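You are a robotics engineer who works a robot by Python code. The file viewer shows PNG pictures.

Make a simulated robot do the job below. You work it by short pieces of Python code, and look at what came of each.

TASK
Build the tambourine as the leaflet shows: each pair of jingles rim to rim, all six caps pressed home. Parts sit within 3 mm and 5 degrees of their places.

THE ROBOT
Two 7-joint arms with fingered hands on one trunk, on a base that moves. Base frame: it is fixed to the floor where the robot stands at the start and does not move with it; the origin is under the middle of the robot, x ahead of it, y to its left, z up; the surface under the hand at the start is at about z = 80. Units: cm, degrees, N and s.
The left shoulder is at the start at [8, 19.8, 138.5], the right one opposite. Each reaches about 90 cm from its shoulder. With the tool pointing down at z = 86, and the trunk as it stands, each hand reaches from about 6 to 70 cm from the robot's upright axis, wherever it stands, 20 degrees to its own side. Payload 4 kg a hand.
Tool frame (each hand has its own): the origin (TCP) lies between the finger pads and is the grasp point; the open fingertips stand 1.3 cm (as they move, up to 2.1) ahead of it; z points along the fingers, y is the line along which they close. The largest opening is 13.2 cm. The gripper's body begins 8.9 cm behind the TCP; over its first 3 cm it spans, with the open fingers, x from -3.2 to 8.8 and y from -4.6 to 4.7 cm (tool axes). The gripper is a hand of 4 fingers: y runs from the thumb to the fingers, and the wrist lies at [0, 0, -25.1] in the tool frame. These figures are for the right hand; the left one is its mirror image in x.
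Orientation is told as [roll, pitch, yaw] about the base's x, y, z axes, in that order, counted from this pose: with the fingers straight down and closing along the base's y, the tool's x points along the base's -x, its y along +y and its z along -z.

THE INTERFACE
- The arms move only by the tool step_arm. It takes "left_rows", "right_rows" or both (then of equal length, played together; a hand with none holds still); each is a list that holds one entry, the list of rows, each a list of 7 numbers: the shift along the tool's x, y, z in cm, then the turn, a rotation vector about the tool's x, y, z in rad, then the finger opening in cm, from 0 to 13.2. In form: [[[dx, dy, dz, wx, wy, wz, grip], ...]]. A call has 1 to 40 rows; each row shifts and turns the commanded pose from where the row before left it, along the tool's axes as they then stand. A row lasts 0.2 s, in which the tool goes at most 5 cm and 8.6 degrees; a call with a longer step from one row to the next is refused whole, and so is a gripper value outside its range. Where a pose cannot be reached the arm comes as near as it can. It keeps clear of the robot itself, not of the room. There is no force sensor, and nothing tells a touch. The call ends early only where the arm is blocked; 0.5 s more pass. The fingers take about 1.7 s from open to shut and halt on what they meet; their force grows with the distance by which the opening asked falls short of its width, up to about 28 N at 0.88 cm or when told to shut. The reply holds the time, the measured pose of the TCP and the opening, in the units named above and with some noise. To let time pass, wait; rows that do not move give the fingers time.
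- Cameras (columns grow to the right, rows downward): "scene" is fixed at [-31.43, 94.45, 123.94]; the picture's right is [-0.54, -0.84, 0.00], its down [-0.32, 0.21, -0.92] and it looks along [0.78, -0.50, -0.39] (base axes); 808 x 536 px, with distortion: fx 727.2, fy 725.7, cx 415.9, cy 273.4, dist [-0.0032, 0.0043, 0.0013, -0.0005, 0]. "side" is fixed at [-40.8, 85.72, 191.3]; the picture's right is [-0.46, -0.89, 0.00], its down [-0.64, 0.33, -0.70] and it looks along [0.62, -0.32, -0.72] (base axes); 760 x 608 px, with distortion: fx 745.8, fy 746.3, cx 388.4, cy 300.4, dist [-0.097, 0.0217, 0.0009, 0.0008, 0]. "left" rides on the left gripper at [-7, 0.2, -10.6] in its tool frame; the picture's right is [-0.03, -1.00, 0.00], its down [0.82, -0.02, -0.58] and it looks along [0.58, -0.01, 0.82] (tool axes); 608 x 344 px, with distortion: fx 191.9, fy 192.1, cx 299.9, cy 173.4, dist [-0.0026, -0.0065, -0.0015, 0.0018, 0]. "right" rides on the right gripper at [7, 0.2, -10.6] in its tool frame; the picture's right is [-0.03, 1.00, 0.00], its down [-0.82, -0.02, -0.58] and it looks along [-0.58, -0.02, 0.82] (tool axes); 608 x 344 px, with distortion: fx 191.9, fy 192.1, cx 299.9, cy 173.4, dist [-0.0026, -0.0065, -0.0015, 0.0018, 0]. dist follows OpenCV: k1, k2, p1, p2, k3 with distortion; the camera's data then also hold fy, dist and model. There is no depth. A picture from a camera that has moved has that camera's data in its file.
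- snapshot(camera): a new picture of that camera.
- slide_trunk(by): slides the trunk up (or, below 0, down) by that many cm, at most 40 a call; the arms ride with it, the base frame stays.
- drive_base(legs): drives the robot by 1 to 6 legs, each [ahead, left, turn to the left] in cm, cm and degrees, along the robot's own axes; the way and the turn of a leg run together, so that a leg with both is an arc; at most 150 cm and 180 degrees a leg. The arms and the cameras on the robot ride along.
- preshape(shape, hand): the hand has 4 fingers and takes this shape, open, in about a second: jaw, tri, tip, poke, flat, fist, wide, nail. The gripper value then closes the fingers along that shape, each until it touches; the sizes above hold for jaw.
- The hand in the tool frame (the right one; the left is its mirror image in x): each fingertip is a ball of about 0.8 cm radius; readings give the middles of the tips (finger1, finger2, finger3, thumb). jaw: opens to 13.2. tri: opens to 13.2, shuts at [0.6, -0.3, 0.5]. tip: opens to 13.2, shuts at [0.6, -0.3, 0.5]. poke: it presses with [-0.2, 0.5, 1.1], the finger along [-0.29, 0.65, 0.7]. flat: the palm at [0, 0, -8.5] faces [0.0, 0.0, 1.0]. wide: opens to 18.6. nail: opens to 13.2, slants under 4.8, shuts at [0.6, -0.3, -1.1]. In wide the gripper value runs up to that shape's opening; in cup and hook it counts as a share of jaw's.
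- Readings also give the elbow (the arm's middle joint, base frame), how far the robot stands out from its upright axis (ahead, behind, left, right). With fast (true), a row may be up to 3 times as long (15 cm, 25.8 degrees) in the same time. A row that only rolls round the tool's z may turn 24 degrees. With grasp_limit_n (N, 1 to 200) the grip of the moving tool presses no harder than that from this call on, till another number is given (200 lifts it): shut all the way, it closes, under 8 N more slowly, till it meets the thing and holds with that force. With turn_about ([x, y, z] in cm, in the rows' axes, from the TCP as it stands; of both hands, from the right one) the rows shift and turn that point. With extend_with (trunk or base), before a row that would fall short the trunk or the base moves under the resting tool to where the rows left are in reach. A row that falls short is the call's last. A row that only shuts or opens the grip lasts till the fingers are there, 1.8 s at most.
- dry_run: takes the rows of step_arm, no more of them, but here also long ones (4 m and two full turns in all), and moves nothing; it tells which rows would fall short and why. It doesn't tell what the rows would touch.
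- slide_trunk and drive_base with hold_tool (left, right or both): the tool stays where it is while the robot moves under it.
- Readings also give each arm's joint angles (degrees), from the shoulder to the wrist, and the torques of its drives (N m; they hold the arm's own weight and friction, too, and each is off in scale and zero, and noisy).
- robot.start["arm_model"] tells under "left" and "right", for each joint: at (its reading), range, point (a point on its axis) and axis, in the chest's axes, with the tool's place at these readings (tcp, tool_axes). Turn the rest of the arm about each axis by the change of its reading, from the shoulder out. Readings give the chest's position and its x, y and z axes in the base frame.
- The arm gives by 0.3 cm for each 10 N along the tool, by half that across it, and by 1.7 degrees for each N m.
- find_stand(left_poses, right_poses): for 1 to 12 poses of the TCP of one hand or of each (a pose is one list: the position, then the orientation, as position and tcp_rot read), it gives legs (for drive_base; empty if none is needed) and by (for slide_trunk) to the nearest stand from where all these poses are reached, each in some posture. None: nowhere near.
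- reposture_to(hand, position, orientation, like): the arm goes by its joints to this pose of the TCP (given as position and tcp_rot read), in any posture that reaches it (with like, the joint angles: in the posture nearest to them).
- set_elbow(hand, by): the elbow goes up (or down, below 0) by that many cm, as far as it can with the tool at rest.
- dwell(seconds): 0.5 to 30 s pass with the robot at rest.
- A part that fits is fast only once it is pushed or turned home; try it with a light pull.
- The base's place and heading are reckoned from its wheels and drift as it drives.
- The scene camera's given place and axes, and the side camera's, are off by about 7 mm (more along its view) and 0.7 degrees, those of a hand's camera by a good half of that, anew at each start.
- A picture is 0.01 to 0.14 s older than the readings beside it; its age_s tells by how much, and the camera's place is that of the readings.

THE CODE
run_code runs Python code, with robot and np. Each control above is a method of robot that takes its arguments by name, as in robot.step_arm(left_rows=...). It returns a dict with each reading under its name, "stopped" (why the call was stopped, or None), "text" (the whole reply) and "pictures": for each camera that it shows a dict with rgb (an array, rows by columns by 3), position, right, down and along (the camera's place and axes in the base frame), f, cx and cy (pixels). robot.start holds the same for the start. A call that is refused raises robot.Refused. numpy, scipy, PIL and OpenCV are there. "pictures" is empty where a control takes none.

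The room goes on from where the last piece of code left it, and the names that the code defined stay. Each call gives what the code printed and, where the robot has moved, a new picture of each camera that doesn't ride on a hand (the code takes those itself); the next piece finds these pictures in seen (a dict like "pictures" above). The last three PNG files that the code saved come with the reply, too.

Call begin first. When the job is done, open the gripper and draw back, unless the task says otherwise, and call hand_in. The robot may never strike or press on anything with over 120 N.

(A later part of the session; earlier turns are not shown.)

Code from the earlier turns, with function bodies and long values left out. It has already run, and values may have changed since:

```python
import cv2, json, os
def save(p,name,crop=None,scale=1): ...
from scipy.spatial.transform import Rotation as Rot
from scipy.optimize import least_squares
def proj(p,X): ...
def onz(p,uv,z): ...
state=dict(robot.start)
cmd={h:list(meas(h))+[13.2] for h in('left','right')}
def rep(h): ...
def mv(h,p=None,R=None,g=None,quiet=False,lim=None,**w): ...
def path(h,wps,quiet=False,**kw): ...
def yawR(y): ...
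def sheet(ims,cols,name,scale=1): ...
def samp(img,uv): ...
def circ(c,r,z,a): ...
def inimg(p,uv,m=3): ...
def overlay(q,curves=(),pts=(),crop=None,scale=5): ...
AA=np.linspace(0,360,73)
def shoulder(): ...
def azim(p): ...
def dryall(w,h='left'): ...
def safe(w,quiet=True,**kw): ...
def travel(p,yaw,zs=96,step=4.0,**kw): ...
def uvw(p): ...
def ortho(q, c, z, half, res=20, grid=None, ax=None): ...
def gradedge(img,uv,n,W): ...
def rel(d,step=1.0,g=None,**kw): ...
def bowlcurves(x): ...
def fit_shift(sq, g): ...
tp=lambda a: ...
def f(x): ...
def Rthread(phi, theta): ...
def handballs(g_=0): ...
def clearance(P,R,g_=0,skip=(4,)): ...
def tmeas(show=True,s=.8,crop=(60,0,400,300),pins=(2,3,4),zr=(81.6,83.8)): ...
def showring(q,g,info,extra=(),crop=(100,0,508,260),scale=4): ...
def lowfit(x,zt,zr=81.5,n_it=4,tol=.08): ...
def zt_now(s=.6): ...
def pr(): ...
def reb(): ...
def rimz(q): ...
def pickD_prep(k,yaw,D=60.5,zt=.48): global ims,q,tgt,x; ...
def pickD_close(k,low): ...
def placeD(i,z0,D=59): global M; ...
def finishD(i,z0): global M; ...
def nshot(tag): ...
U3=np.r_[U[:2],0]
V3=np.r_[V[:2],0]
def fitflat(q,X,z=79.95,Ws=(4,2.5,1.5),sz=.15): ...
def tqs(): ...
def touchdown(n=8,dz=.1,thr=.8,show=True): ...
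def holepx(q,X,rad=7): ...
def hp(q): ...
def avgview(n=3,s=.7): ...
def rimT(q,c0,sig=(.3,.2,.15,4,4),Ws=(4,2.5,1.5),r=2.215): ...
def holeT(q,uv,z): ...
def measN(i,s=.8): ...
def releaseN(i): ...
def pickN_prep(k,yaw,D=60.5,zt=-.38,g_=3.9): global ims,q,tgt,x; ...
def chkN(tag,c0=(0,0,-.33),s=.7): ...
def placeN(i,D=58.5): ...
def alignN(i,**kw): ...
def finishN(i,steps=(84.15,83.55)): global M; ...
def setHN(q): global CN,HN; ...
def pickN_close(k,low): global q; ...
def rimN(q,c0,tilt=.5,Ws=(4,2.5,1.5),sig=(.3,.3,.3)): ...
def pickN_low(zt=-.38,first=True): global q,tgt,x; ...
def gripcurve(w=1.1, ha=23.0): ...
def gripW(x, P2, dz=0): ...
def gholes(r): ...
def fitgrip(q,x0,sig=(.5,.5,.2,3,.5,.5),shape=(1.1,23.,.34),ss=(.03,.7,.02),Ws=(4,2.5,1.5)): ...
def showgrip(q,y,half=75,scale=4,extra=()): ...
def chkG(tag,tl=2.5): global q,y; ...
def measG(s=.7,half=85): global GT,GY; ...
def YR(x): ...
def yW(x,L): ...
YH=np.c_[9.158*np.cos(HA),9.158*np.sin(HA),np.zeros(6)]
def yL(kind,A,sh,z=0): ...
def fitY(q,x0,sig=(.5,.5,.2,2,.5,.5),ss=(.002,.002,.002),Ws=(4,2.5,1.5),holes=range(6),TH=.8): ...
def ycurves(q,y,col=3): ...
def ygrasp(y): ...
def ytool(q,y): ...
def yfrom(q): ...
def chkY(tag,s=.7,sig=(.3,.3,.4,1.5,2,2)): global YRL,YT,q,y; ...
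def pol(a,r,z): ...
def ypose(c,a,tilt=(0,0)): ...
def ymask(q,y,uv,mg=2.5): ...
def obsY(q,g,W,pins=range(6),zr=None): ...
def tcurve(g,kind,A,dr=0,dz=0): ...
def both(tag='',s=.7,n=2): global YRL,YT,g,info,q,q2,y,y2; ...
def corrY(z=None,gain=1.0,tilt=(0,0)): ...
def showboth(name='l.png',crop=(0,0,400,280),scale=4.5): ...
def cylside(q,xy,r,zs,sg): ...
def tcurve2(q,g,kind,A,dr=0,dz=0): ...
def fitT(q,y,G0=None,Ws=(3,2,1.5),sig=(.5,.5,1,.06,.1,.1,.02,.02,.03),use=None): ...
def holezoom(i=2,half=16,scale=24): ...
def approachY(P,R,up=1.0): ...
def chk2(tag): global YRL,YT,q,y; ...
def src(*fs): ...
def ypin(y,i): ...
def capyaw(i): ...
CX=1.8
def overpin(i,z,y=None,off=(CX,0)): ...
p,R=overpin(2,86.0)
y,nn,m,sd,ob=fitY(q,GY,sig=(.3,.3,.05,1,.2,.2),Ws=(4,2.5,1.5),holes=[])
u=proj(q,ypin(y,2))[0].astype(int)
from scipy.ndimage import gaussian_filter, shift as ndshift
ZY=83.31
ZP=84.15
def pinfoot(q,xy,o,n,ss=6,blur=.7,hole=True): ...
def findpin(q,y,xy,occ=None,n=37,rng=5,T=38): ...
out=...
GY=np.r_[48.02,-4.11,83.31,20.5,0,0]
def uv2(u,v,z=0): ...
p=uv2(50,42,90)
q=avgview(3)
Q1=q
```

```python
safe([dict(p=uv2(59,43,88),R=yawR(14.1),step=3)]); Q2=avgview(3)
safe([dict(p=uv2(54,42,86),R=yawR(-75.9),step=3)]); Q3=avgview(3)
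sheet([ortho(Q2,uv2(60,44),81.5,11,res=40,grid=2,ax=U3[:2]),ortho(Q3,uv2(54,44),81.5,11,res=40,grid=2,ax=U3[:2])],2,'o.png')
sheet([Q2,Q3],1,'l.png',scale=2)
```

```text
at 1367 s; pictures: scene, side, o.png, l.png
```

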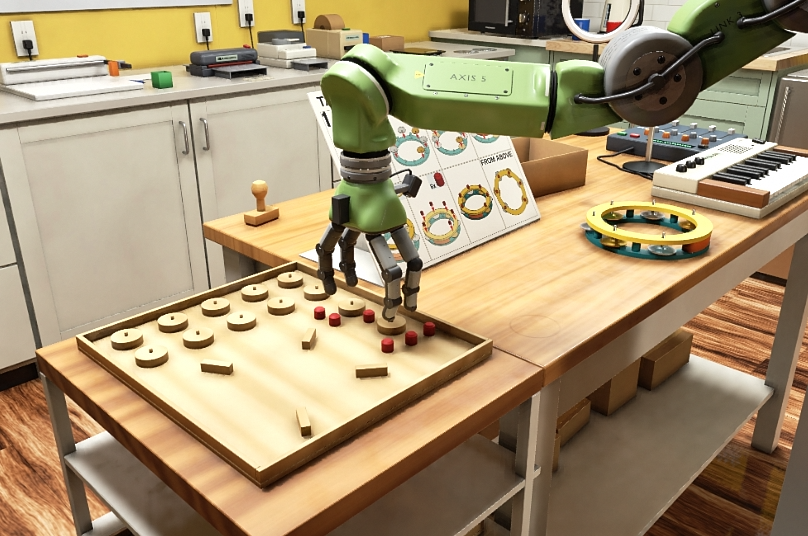

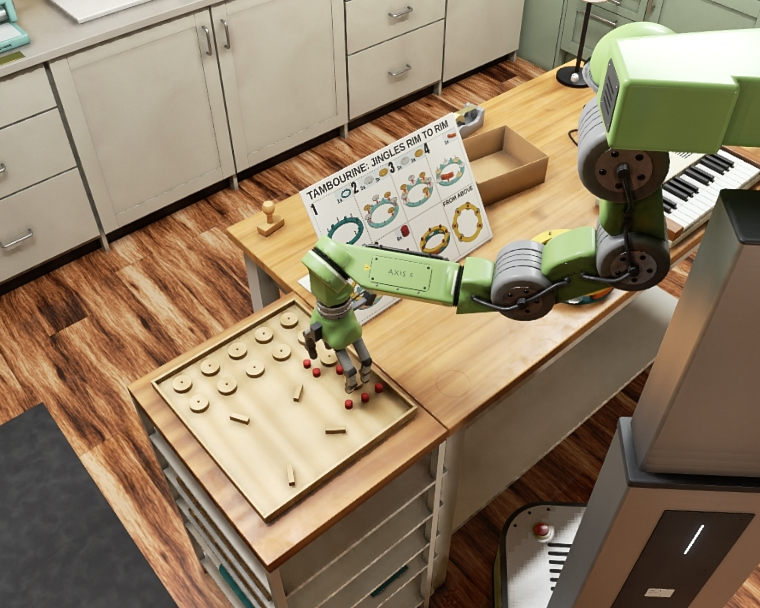

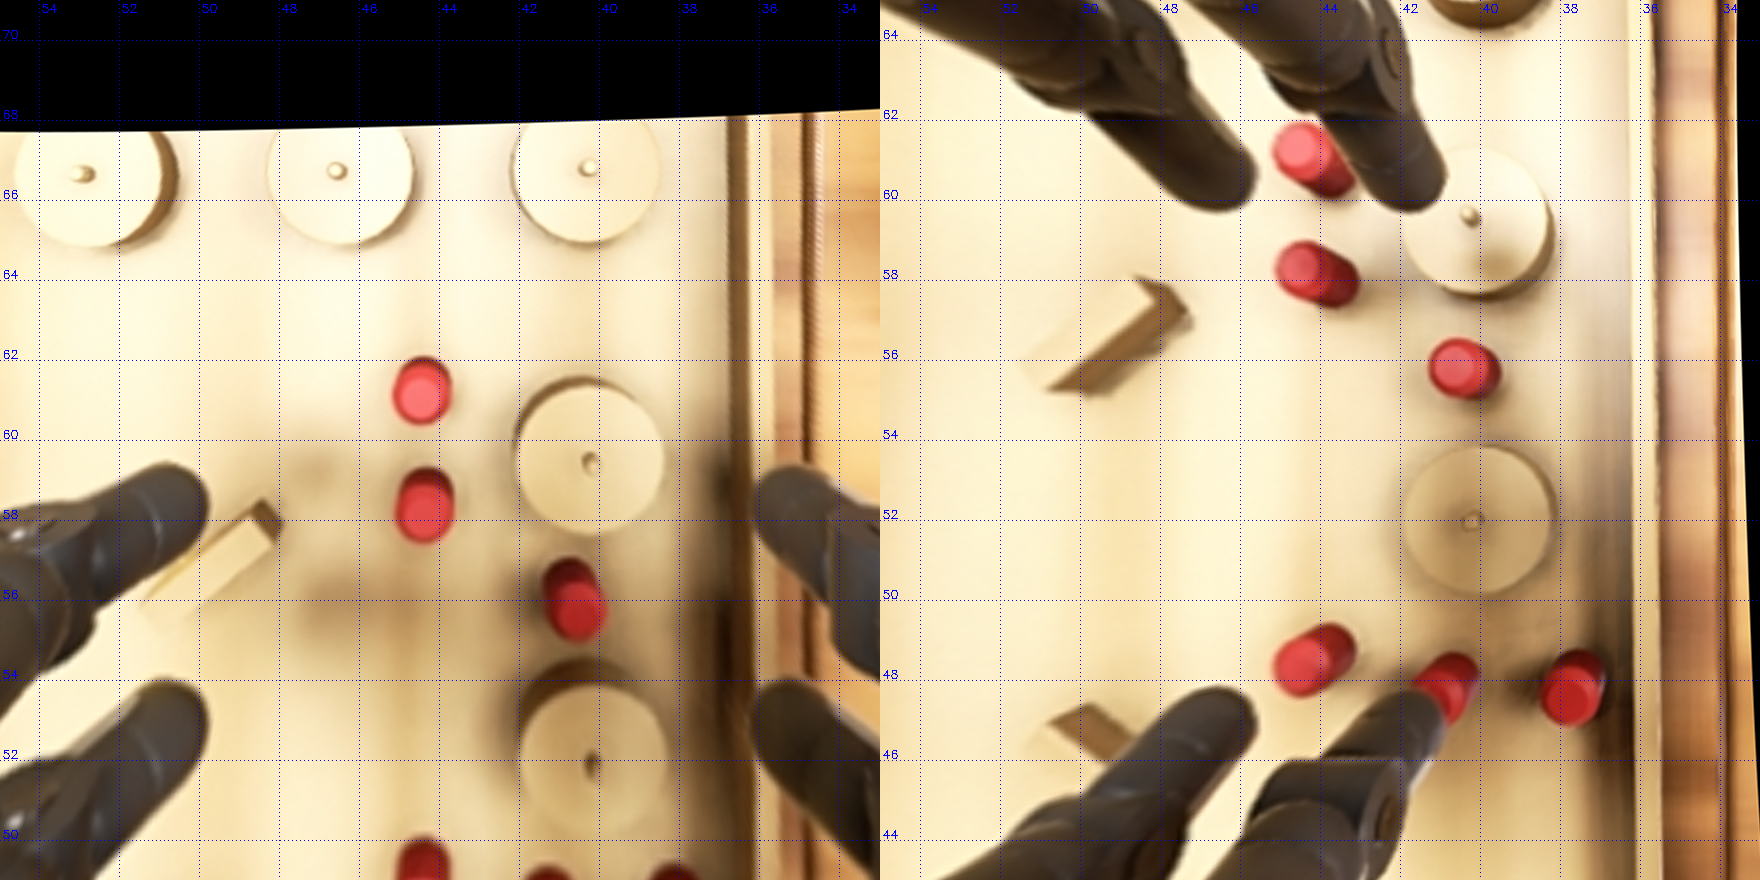

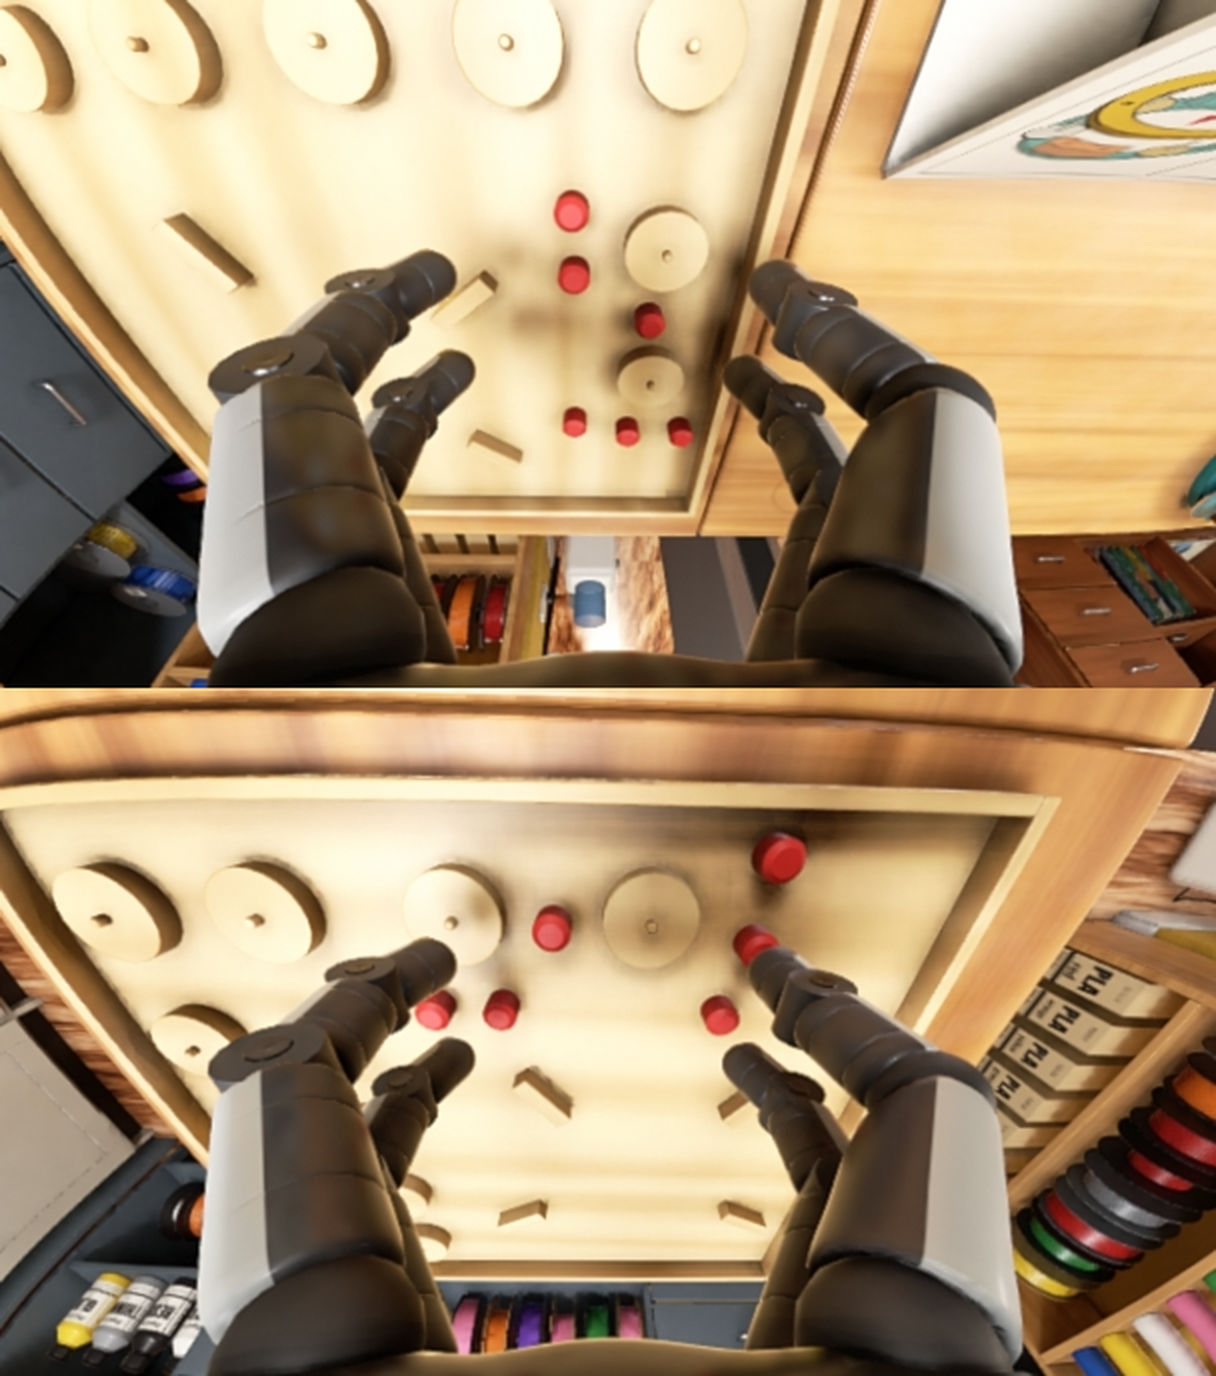

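```python
CA=np.radians(np.arange(0,360,6.)); CC=np.c_[np.cos(CA),np.sin(CA),0*CA]
def capR(x): return Rot.from_rotvec(np.radians([x[3],x[4],0])).as_matrix()
def capring(x,r,z): return x[:3]+(CC*r+[0,0,z])@capR(x).T      # x: bottom centre, tilt
def capsil(q,x,sh):
    rc,H,cr,cz=sh; return proj(q,np.r_[capring(x,rc,0),capring(x,rc,H-cz),capring(x,rc-cr,H)])
def capobs(q,x,sh,W,mask=None):
    img=q['rgb'].astype(float); S=capsil(q,x,sh); h=cv2.convexHull(S.astype(np.float32),returnPoints=False)[:,0]; Pn=S[h]; Pn=np.r_[Pn,Pn[:1]]
    L=np.r_[0,np.cumsum(np.linalg.norm(np.diff(Pn,axis=0),axis=1))]; t=np.arange(0,L[-1],1.2); k=np.searchsorted(L,t,side='right')-1
    uv=np.c_[np.interp(t,L,Pn[:,0]),np.interp(t,L,Pn[:,1])]; T_=Pn[k+1]-Pn[k]; T_/=np.linalg.norm(T_,axis=1,keepdims=True); n=np.c_[T_[:,1],-T_[:,0]]; n*=np.sign(((uv-uv.mean(0))*n).sum(1))[:,None]
    if not inimg(q,uv,6).all(): 
        ok=inimg(q,uv,6); uv,n=uv[ok],n[ok]
        if len(uv)<5: return np.zeros((0,2)),np.zeros((0,2))
    off,ok,b=gradedge(img,uv,n,W); e=uv+off[:,None]*n; i_=samp(img,e-1.8*n); o_=samp(img,e+2*n)
    ok&=(i_[:,0]>1.55*i_[:,1])&(o_[:,1]>.6*o_[:,0])&(o_[:,0]>105)
    if mask is not None: ok&=mask(e)
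    return e[ok],n[ok]
def capres(q,x,sh,e,n): return (capsil(q,x,sh)@n.T).max(0)-(e*n).sum(1)
def capfit(q,x0,sig,sh=None,Ws=(4,2.5,1.5),mask=None,prior=None):
    sh=CS if sh is None else sh; x0=np.array(x0,float); x=x0.copy()
    for W in Ws:
        e,n=capobs(q,x,sh,W,mask)
        def f(v): a=capres(q,v,sh,e,n)/.25; return np.r_[np.sign(a)*np.sqrt(np.log1p(a*a)),(v-x0)/np.array(sig),prior(v) if prior else []]
        s=least_squares(f,x); x=s.x
    return x,len(e),float(np.median(abs(capres(q,x,sh,e,n)))) if len(e) else 9,np.sqrt(np.diag(np.linalg.inv(s.jac.T@s.jac))),e
def showcap(q,x,sh=None,half=22,scale=10,extra=(),e=()):
    sh=CS if sh is None else sh; rc,H,cr,cz=sh; u=proj(q,x[:3]+[0,0,.5])[0].astype(int); cl=lambda P:np.r_[P,P[:1]]; crop=(u[0]-half,u[1]-half,u[0]+half,u[1]+half)
    im=overlay(q,[(cl(capring(x,rc,0)),1),(cl(capring(x,rc,H-cz)),2),(cl(capring(x,rc-cr,H)),2)]+list(extra),crop=crop,scale=scale)
    for p_ in e: cv2.circle(im,tuple(int(a) for a in (p_+.5-crop[:2])*scale),2,(0,0,0),-1)
    return im
CS=np.array([.72,1.25,.2,.2]); CP=np.array([uv2(u,v)[:2] for u,v in [(55.8,40.55),(61.1,44.4),(58.2,44.35),(47.65,37.75),(47.55,41.05),(48.35,44.4)]])
QS=[Q1,Q2,Q3]; v=np.r_[CP.ravel(),80.57,CS,np.zeros(9)]; v0=v.copy(); SG=np.r_[np.full(12,.5),.05,.1,.2,.1,.1,np.full(9,.05)]
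def xs(v,i,j): return np.r_[np.r_[v[2*i:2*i+2],v[12]]+v[17+3*j:20+3*j],0,0]
for W in(4,2.5,1.5,1.5):
    ob=[(i,j)+capobs(QS[j],xs(v,i,j),v[13:17],W) for i in range(6) for j in range(3)]; ob=[o for o in ob if len(o[2])>5]
    def f(v): a=np.concatenate([capres(QS[j],xs(v,i,j),v[13:17],e,n) for i,j,e,n in ob])/.25; return np.r_[np.sign(a)*np.sqrt(np.log1p(a*a)),(v-v0)/SG]
    s=least_squares(f,v); v=s.x
print('floor',v[12].round(3),'shape',v[13:17].round(3),'view offs',v[17:].round(2),'sd',np.sqrt(np.diag(np.linalg.inv(s.jac.T@s.jac)))[12:17].round(3)); print([uvw(np.r_[p,0]).round(2).tolist() for p in v[:12].reshape(6,2)])
sheet([showcap(QS[j],xs(v,i,j),v[13:17],half=18,scale=9,e=e) for i,j,e,n in ob][:15],5,'h.png'); VC=v
```

```text
floor 80.541 shape [0.74 1.33 0.21 0.21] view offs [-0.01  0.    0.01 -0.01  0.05 -0.04  0.02 -0.05 -0.  ] sd [0.04 0.   0.06 0.07 0.06]
[[55.78, 40.55], [61.13, 44.39], [58.2, 44.32], [47.66, 37.79], [47.59, 41.1], [48.35, 44.4]]
at 1367 s; pictures: h.png
```

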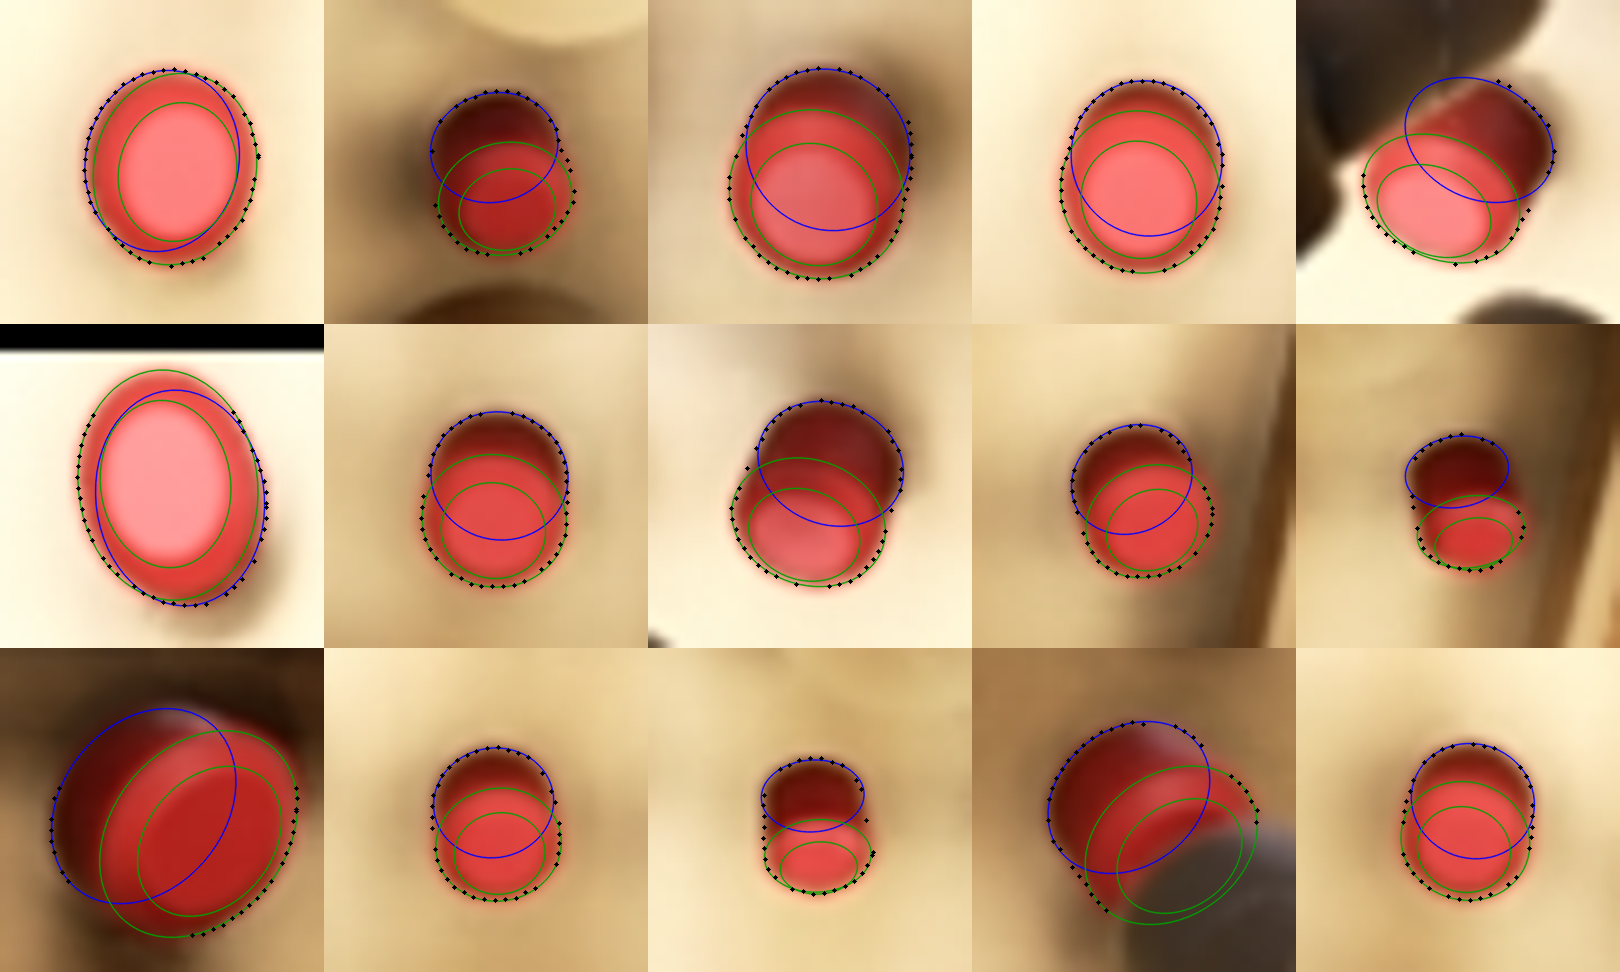

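```python
CS=np.array([.74,1.35,.22,.23]); CP=VC[:12].reshape(6,2).copy(); ZF=80.55
peds=[uv2(*p)[:2] for p in [(52.05,40.15),(59.45,40.2),(66.75,40.3),(66.7,46.45),(66.6,52.8)]]
def cyl_d(X,c,r,zt): dr=np.maximum(np.linalg.norm(X[:,:2]-c,axis=1)-r,0); return np.hypot(dr,np.maximum(X[:,2]-zt,0))
def seg_d(X,a,b,hw,zt):
    t=np.clip((X[:,:2]-a)@(b-a)/((b-a)@(b-a)),0,1); dr=np.maximum(np.linalg.norm(X[:,:2]-a-t[:,None]*(b-a),axis=1)-hw,0); return np.hypot(dr,np.maximum(X[:,2]-zt,0))
def clearance(j,yaw,left,g0=2.6,cx=1.8):
    R=yawR(yaw); P=np.r_[CP[j],ZF+1.45]-R@np.array([cx,0,0]); L=[]; rr=[]
    for x_,gs in((cx,(g0,1.5)),(-cx,(g0,1.5,0))):
        for g_ in gs:
            for s in(1,-1):
                for t in np.linspace(0,1,7): L.append([x_,s*(.8+g_/2+2.4*t),.5-1.9*t]); rr.append(.85+.15*t)
    X=P+np.array(L)@R.T; d=[cyl_d(X,c,1.8,81.5) for c in peds]+[cyl_d(X,c,.2,82) for c in peds]+[cyl_d(X,CP[k],.75,81.85) for k in left if k!=j]
    d+=[seg_d(X,uv2(*a)[:2],uv2(*b)[:2],hw,zt) for a,b,hw,zt in[((57.7,48.4),(55.6,51.1),.5,81.7),((45,48.1),(46.9,50.8),.5,81.7),((39,35.9),(80,35.9),.35,81.8),((39.75,35),(39.75,80),.35,81.8)]]
    return (np.min(d,0)-np.array(rr)).min()
def bestyaws(j,left):
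    Y=np.arange(-270,70,5.); c=np.array([clearance(j,y_,left) for y_ in Y]); out=[]
    for k in np.argsort(-c):
        if all(abs(Y[k]-o[0])>30 for o in out): out.append((Y[k],round(c[k],2)))
    return [(float(a),float(b)) for a,b in out[:4]]
for j in range(6): print(j,uvw(np.r_[CP[j],0]).round(1),'all there',bestyaws(j,range(6)),'alone',bestyaws(j,[j]))
```

```text
0 [55.8 40.5] all there [(-220.0, -0.57), (65.0, -0.82), (-55.0, -0.85), (-155.0, -0.85)] alone [(-220.0, -0.57), (65.0, -0.82), (-55.0, -0.85), (-260.0, -0.85)]
1 [61.1 44.4] all there [(-220.0, 0.04), (-30.0, -0.2), (35.0, -0.2), (-165.0, -0.58)] alone [(-225.0, 0.25), (-265.0, -0.14), (-165.0, -0.18), (-30.0, -0.2)]
2 [58.2 44.3] all there [(-185.0, 0.03), (60.0, -0.19), (15.0, -0.58), (-115.0, -0.76)] alone [(-185.0, 0.1), (60.0, -0.19), (-125.0, -0.31), (5.0, -0.37)]
3 [47.7 37.8] all there [(-80.0, 0.29), (-255.0, -0.76), (-220.0, -0.8), (-150.0, -0.86)] alone [(-80.0, 0.29), (-250.0, -0.02), (-165.0, -0.86), (-215.0, -0.86)]
4 [47.6 41.1] all there [(-210.0, 0.14), (-140.0, -0.21), (-175.0, -0.71), (-75.0, -0.76)] alone [(-210.0, 1.21), (-175.0, 0.54), (-65.0, -0.15), (-245.0, -0.15)]
5 [48.4 44.4] all there [(40.0, 0.31), (-215.0, 0.2), (-145.0, 0.1), (-270.0, -0.33)] alone [(-150.0, 0.58), (-105.0, 0.32), (40.0, 0.31), (-215.0, 0.2)]
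at 1367 s; pictures: none, as the robot has not moved
```

```python
def handR(yaw,pitch): return yawR(yaw)@Rot.from_euler('y',pitch,degrees=True).as_matrix()
def clearance(j,yaw,left,pitch=0,g0=2.6,cx=-1.8):
    R=handR(yaw,pitch); P=np.r_[CP[j],ZF+.95]-R@np.array([cx,0,.5]); L=[]; rr=[]
    for x_,gs in((cx,(g0,1.5)),(-cx,(g0,1.5,0))):
        for g_ in gs:
            for s in(1,-1):
                for t in np.linspace(0,1,7): L.append([x_,s*(.8+g_/2+2.4*t),.5-1.9*t]); rr.append(.85+.15*t)
    X=P+np.array(L)@R.T; d=[cyl_d(X,c,1.8,81.5) for c in peds]+[cyl_d(X,c,.2,82) for c in peds]+[cyl_d(X,CP[k],.75,81.85) for k in left if k!=j]
    d+=[seg_d(X,uv2(*a)[:2],uv2(*b)[:2],hw,zt) for a,b,hw,zt in[((57.7,48.4),(55.6,51.1),.5,81.7),((45,48.1),(46.9,50.8),.5,81.7),((39,35.9),(80,35.9),.35,81.8),((39.75,35),(39.75,80),.35,81.8)]]
    return (np.min(d,0)-np.array(rr)).min()
def bestyaws(j,left,pitch):
    Y=np.arange(-290,70,5.); c=np.array([clearance(j,y_,left,pitch) for y_ in Y]); out=[]
    for k in np.argsort(-c):
        if all(abs(Y[k]-o[0])>30 for o in out): out.append((Y[k],round(c[k],2)))
    return [(float(a),float(b)) for a,b in out[:4]]
for pitch in(12,20,26):
    print('pitch',pitch)
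    for j in range(6): print(' ',j,'all',bestyaws(j,range(6),pitch),'alone',bestyaws(j,[j],pitch))
```

```text
pitch 12
  0 all [(-25.0, -0.1), (20.0, -0.18), (-170.0, -0.26), (60.0, -0.31)] alone [(-25.0, -0.1), (-125.0, -0.1), (20.0, -0.18), (-170.0, -0.26)]
  1 all [(-145.0, 0.19), (-40.0, 0.0), (-215.0, 0.0), (-110.0, -0.1)] alone [(-85.0, 0.42), (-50.0, 0.33), (-145.0, 0.19), (20.0, 0.02)]
  2 all [(-5.0, 0.01), (-115.0, -0.06), (-290.0, -0.27), (-225.0, -0.29)] alone [(-15.0, 0.21), (-115.0, -0.06), (-180.0, -0.06), (65.0, -0.1)]
  3 all [(-260.0, 0.32), (-75.0, -0.45), (-225.0, -0.56), (-110.0, -0.79)] alone [(-260.0, 0.32), (-75.0, 0.27), (-225.0, -0.56), (-110.0, -0.79)]
  4 all [(-30.0, 0.24), (50.0, 0.22), (-135.0, -0.24), (-215.0, -0.39)] alone [(-30.0, 1.05), (30.0, 0.62), (-240.0, 0.06), (-115.0, 0.03)]
  5 all [(-100.0, 0.46), (-140.0, 0.38), (-40.0, 0.26), (35.0, 0.22)] alone [(25.0, 0.64), (-280.0, 0.6), (-150.0, 0.59), (-100.0, 0.46)]
pitch 20
  0 all [(20.0, 0.14), (-170.0, 0.08), (-130.0, 0.03), (-25.0, -0.06)] alone [(20.0, 0.14), (-170.0, 0.08), (-25.0, 0.05), (-130.0, 0.03)]
  1 all [(-140.0, 0.53), (65.0, 0.2), (-290.0, 0.13), (30.0, 0.03)] alone [(-85.0, 0.8), (-140.0, 0.53), (-225.0, 0.38), (-280.0, 0.38)]
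  2 all [(65.0, 0.08), (-110.0, 0.04), (-220.0, 0.04), (-10.0, 0.0)] alone [(-20.0, 0.38), (-240.0, 0.37), (-190.0, 0.35), (-70.0, 0.31)]
  3 all [(-265.0, 0.36), (-75.0, 0.03), (-230.0, -0.35), (-110.0, -0.83)] alone [(-75.0, 0.38), (-265.0, 0.36), (-230.0, -0.35), (-110.0, -0.83)]
  4 all [(50.0, 0.34), (-35.0, 0.33), (-215.0, 0.04), (-130.0, 0.04)] alone [(-30.0, 0.89), (40.0, 0.8), (5.0, 0.41), (-230.0, 0.38)]
  5 all [(-90.0, 0.7), (-45.0, 0.58), (-215.0, 0.33), (-135.0, 0.28)] alone [(-35.0, 0.77), (-275.0, 0.76), (20.0, 0.71), (-90.0, 0.7)]
pitch 26
  0 all [(30.0, 0.27), (-185.0, 0.24), (-135.0, 0.22), (-25.0, -0.04)] alone [(30.0, 0.27), (-190.0, 0.26), (-20.0, 0.23), (-135.0, 0.22)]
  1 all [(-140.0, 0.43), (60.0, 0.42), (25.0, 0.25), (-290.0, 0.13)] alone [(-85.0, 1.02), (-275.0, 0.73), (-120.0, 0.7), (35.0, 0.62)]
  2 all [(-215.0, 0.27), (-10.0, 0.03), (65.0, 0.01), (-110.0, -0.02)] alone [(-240.0, 0.69), (-70.0, 0.67), (-25.0, 0.56), (-285.0, 0.5)]
  3 all [(-265.0, 0.31), (-75.0, 0.28), (-230.0, -0.31), (65.0, -0.8)] alone [(-265.0, 0.31), (-75.0, 0.28), (-230.0, -0.31), (65.0, -0.8)]
  4 all [(-35.0, 0.5), (-230.0, 0.38), (50.0, 0.27), (-120.0, 0.27)] alone [(-30.0, 0.75), (40.0, 0.7), (-185.0, 0.65), (-225.0, 0.63)]
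  5 all [(-55.0, 0.82), (-90.0, 0.58), (-215.0, 0.5), (-270.0, 0.38)] alone [(-35.0, 1.1), (-215.0, 0.89), (-270.0, 0.89), (15.0, 0.8)]
at 1367 s; pictures: none, as the robot has not moved
```

```python
PIN=np.array([-1.8,0,.5])
def pinchpose(X,yaw,pitch): R=handR(yaw,pitch); return np.array(X,float)-R@PIN,R
def pinchW(q): P,R=q['base']; return P+R@PIN
def ballcurve(q,t,r=.8):
    P,R=q['base']; X=P+R@np.array(t); d=X-q['position']; L=np.linalg.norm(d); d/=L; a=np.cross(d,[0,0,1.]); a/=np.linalg.norm(a); b=np.cross(d,a); t_=np.radians(AA)
    return X+r*(np.cos(t_)[:,None]*a+np.sin(t_)[:,None]*b)
j=5; yaw=-45; pitch=20
P,R=pinchpose(np.r_[CP[j],ZF+.95+2.2],yaw,pitch)
w=[dict(p=cmd['left'][0]+[0,0,1.5],g=2.6),dict(p=P+[0,0,3],R=R,step=2),dict(p=P,step=1)]; print(dryall(w)); safe(w)
q=avgview(3); x,n,m,sd,e=capfit(q,np.r_[CP[j],ZF,0,0],(.3,.3,.04,.1,.1)); print(x,n,m,sd,'pinch',pinchW(q),q['tips'])
sheet([showcap(q,x,half=45,scale=10,e=e,extra=[(ballcurve(q,t),3) for t in q['tips']]),overlay(q,[],crop=(150,0,450,300),scale=3)],2,'h.png'); rep('left')
```

```text
every row is in reach
left fingertips at the last pose, as now bent (base frame): [[39.7, 58.7, 83.5], [37.3, 61.1, 84.8], [29.8, 53.6, 84.8], [32.2, 51.2, 83.5]]
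[36.13 54.88 80.6   0.   -0.  ] 58 0.06299015384325912 [0.01 0.01 0.02 0.1  0.1 ] pinch [35.94 54.86 83.58] [[-1.73  2.13  0.49]
 [ 1.74  2.15  0.51]
 [ 1.77 -2.    0.49]
 [-1.86 -2.08  0.47]]
left t 1370.3 p [34.92 55.89 84.59] rpy [-0.2, 19.9, -45.0] err [-0.08 -0.03 -0.2 ] rot [-0.2   0.06  0.07] grip 2.59 q [80.3, -25.1, 60.2, 53.9, 13.7, -106.2, 29.8]
at 1370 s; pictures: scene, side, h.png
```

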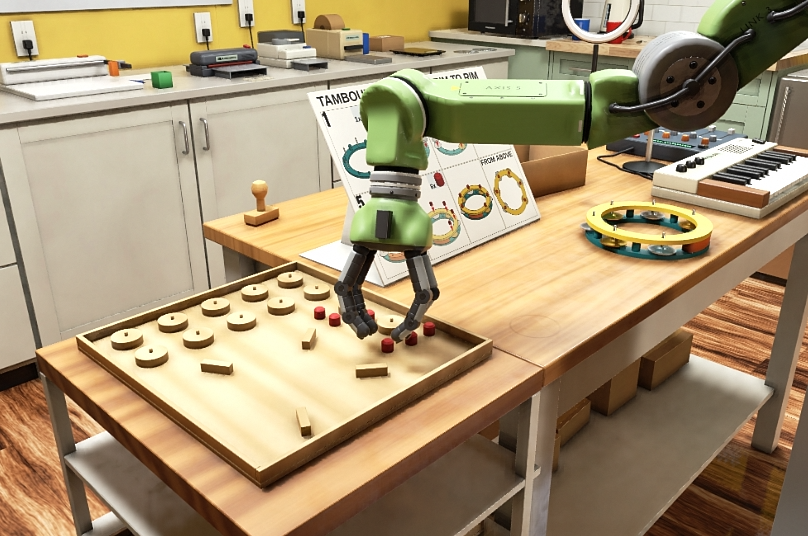

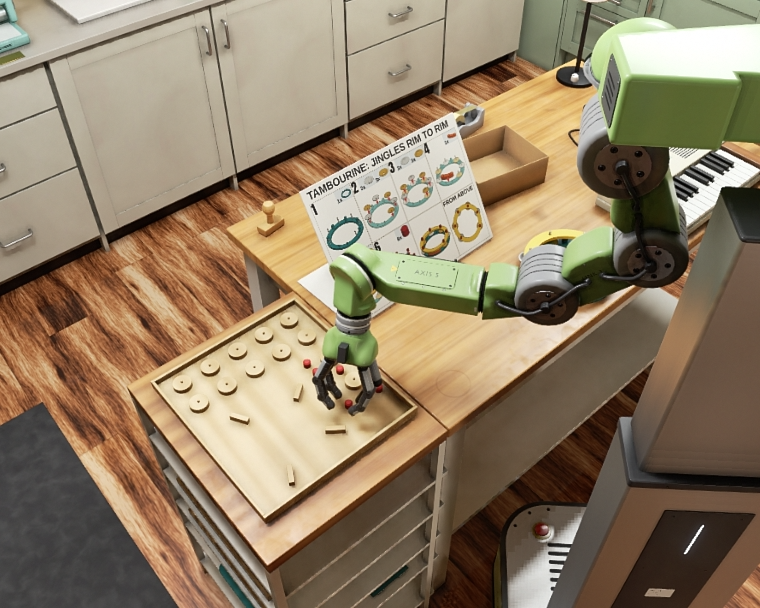

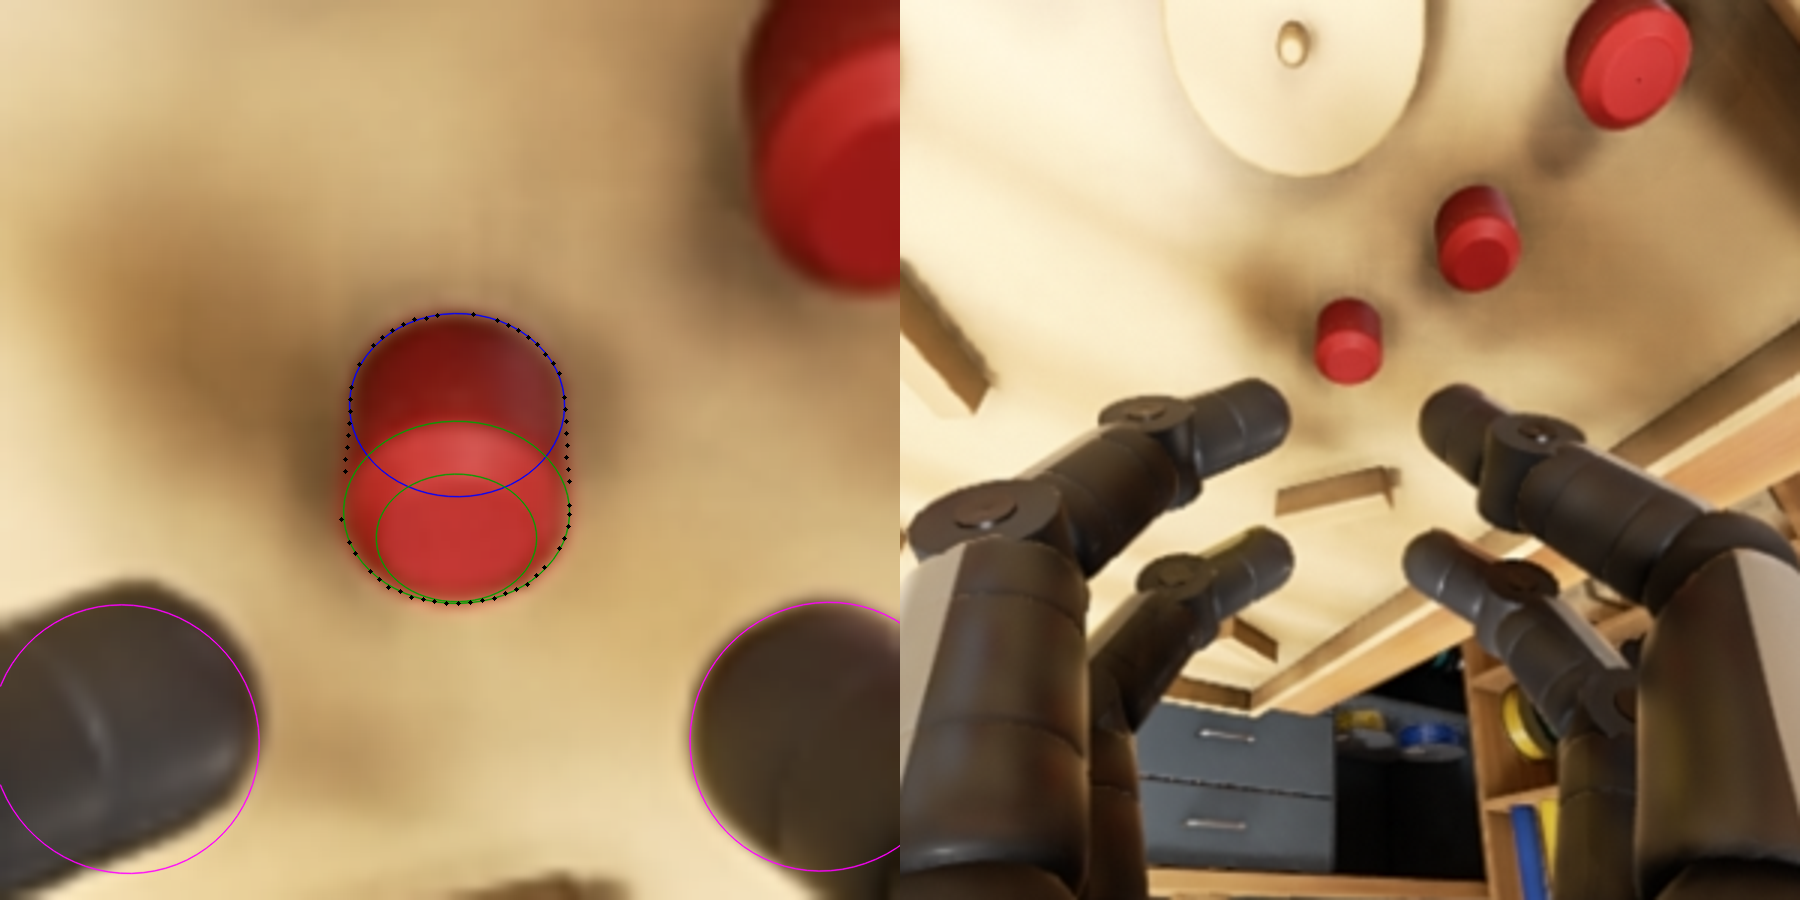

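```python
PIN=np.array([-1.85,.02,.5])
def capoff(q,x):
    P,R=q['base']; f=np.r_[R[:2,0],0]; f/=np.linalg.norm(f); l=np.r_[R[:2,1],0]; d=x[:3]-pinchW(q); return np.array([d@f,d@l,-d[2]]),d
def lookcap(x0,sig=(.3,.3,.06,.1,.1),s=.6,n=2):
    global q,x,e
    q=avgview(n,s); x,n,m,sd,e=capfit(q,x0,sig); o,d=capoff(q,x); print('  cap',x,n,round(m,2),'fwd,side,ball height',o.round(3),'tq',tqs()); return o,d
o,d=capoff(q,x); tgt=cmd['left'][0]+np.r_[d[:2],0]+[0,0,1.25-o[2]]
path('left',[dict(p=tgt+[0,0,1.2],step=.5),dict(p=tgt,step=.35)],quiet=True); o,d=lookcap(x)
if np.hypot(*o[:2])>.06:
    tgt=cmd['left'][0]+np.r_[d[:2],0]; path('left',[dict(p=tgt+[0,0,.7],step=.5),dict(p=tgt,step=.35)],quiet=True); o,d=lookcap(x)
T0=tqs()
for k in range(6):
    rel([0,0,-.1],.1); o,d=lookcap(x,n=1,s=.5)
    if (tqs()-T0)[1:].sum()<-.8 or o[2]<.8: break
save(showcap(q,x,half=45,scale=10,e=e,extra=[(ballcurve(q,t),3) for t in q['tips']]),'h.png')
```

```text
cap [36.21 54.9  80.58 -0.01  0.  ] 66 0.06 fwd,side,ball height [-0.05 -0.01  1.26] tq [ 8.78 12.41  5.21]
  cap [36.16 54.95 80.58 -0.01  0.01] 66 0.06 fwd,side,ball height [-0.06 -0.05  1.15] tq [ 8.68 12.44  5.32]
  cap [36.18 54.85 80.54  0.    0.01] 72 0.05 fwd,side,ball height [-0.   -0.1   1.04] tq [ 7.97 11.89  4.99]
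  cap [36.17 54.85 80.54 -0.    0.01] 66 0.06 fwd,side,ball height [ 0.01 -0.12  1.04] tq [ 7.14 10.98  4.77]
at 1375 s; pictures: scene, side, h.png
```

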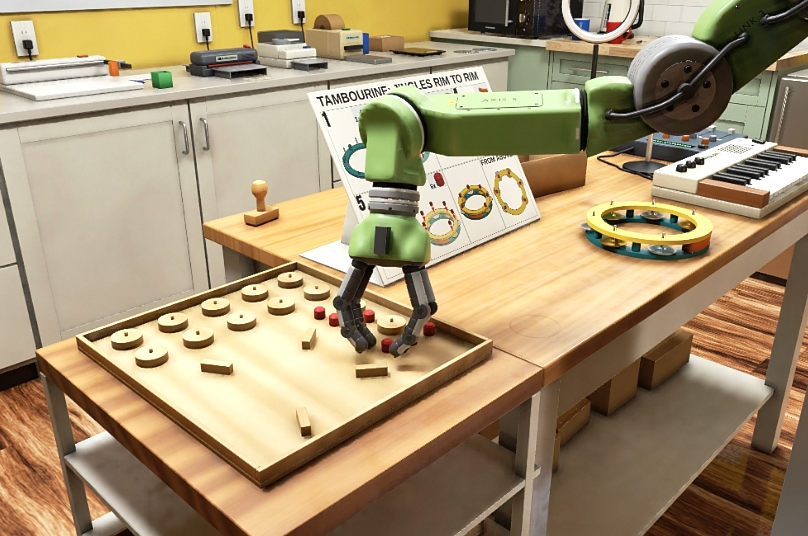

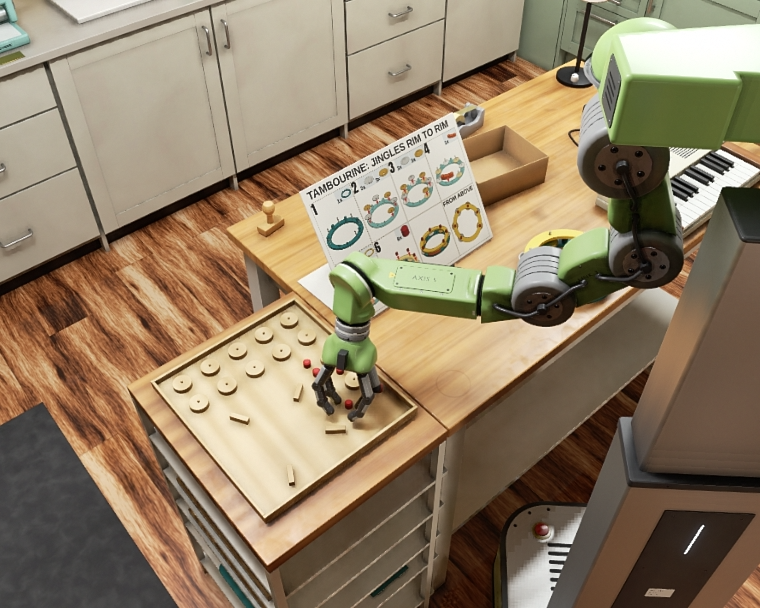

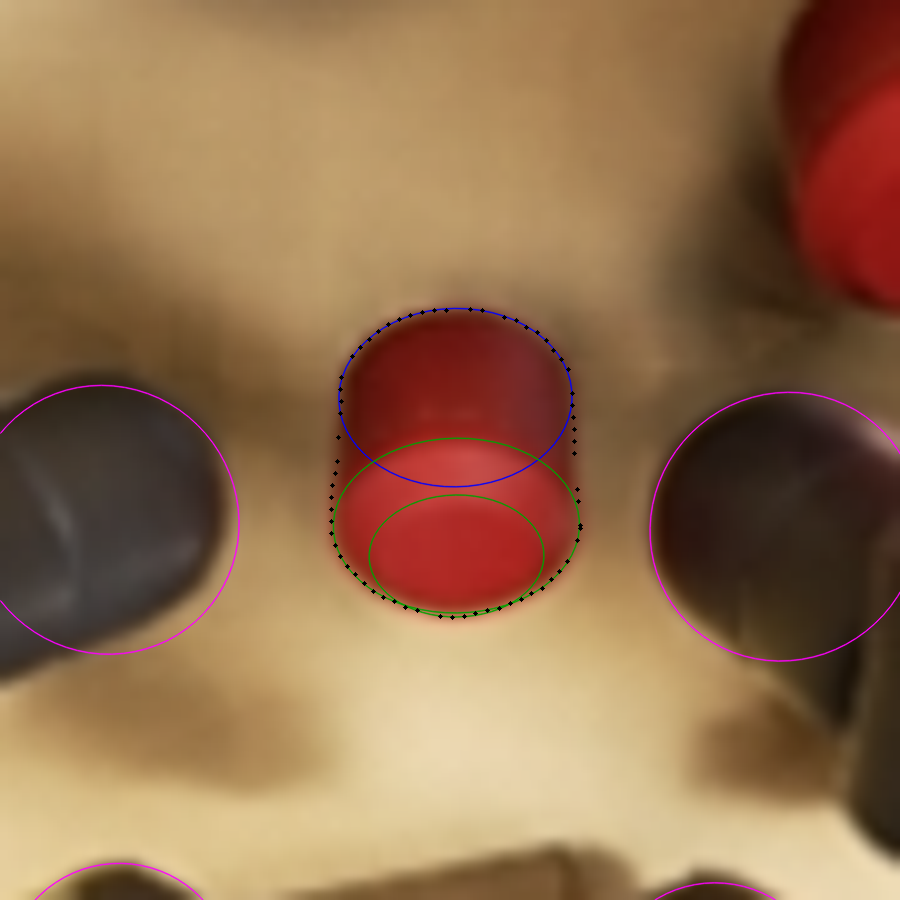

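```python
rel([0,0,.13],.13); o,d=lookcap(x,n=1,s=.5)
mv('left',g=0,lim=6,quiet=True); o,d=lookcap(x,sig=(.3,.3,.06,3,3)); print(state['left_grip_width'],q['tips']); hs=[showcap(q,x,half=35,scale=8,e=e)]
rel([0,0,.35],.2); x[2]+=.3
for k in range(3):
    o,d=lookcap(x,sig=(.3,.3,.2,5,5),s=2.0); print(state['left_grip_width']); hs.append(showcap(q,x,half=35,scale=8,e=e))
sheet(hs,2,'h.png'); save(q,'l.png',scale=2)
```

```text
cap [36.17 54.87 80.52  0.    0.01] 66 0.05 fwd,side,ball height [-0.01 -0.09  1.06] tq [ 9.28 12.03  4.93]
  cap [36.38 55.03 80.56 -0.84  0.48] 35 0.07 fwd,side,ball height [-0.04  0.16  1.01] tq [ 8.89 12.38  5.29]
0.74 [[-1.81  1.48  0.54]
 [ 1.82  0.8   0.49]
 [ 1.84 -0.5   0.55]
 [-1.79 -1.16  0.58]]
  cap [36.42 55.15 80.91  2.22  0.45] 33 0.07 fwd,side,ball height [-0.04  0.21  1.  ] tq [ 8.86 12.57  5.32]
0.49
  cap [36.42 55.15 80.92  2.89  0.6 ] 28 0.07 fwd,side,ball height [-0.05  0.21  0.99] tq [ 8.89 12.5   5.26]
0.49
  cap [36.42 55.14 80.93  3.03  0.69] 33 0.08 fwd,side,ball height [-0.05  0.21  0.98] tq [ 8.87 12.54  5.32]
0.49
at 1385 s; pictures: scene, side, h.png, l.png
```

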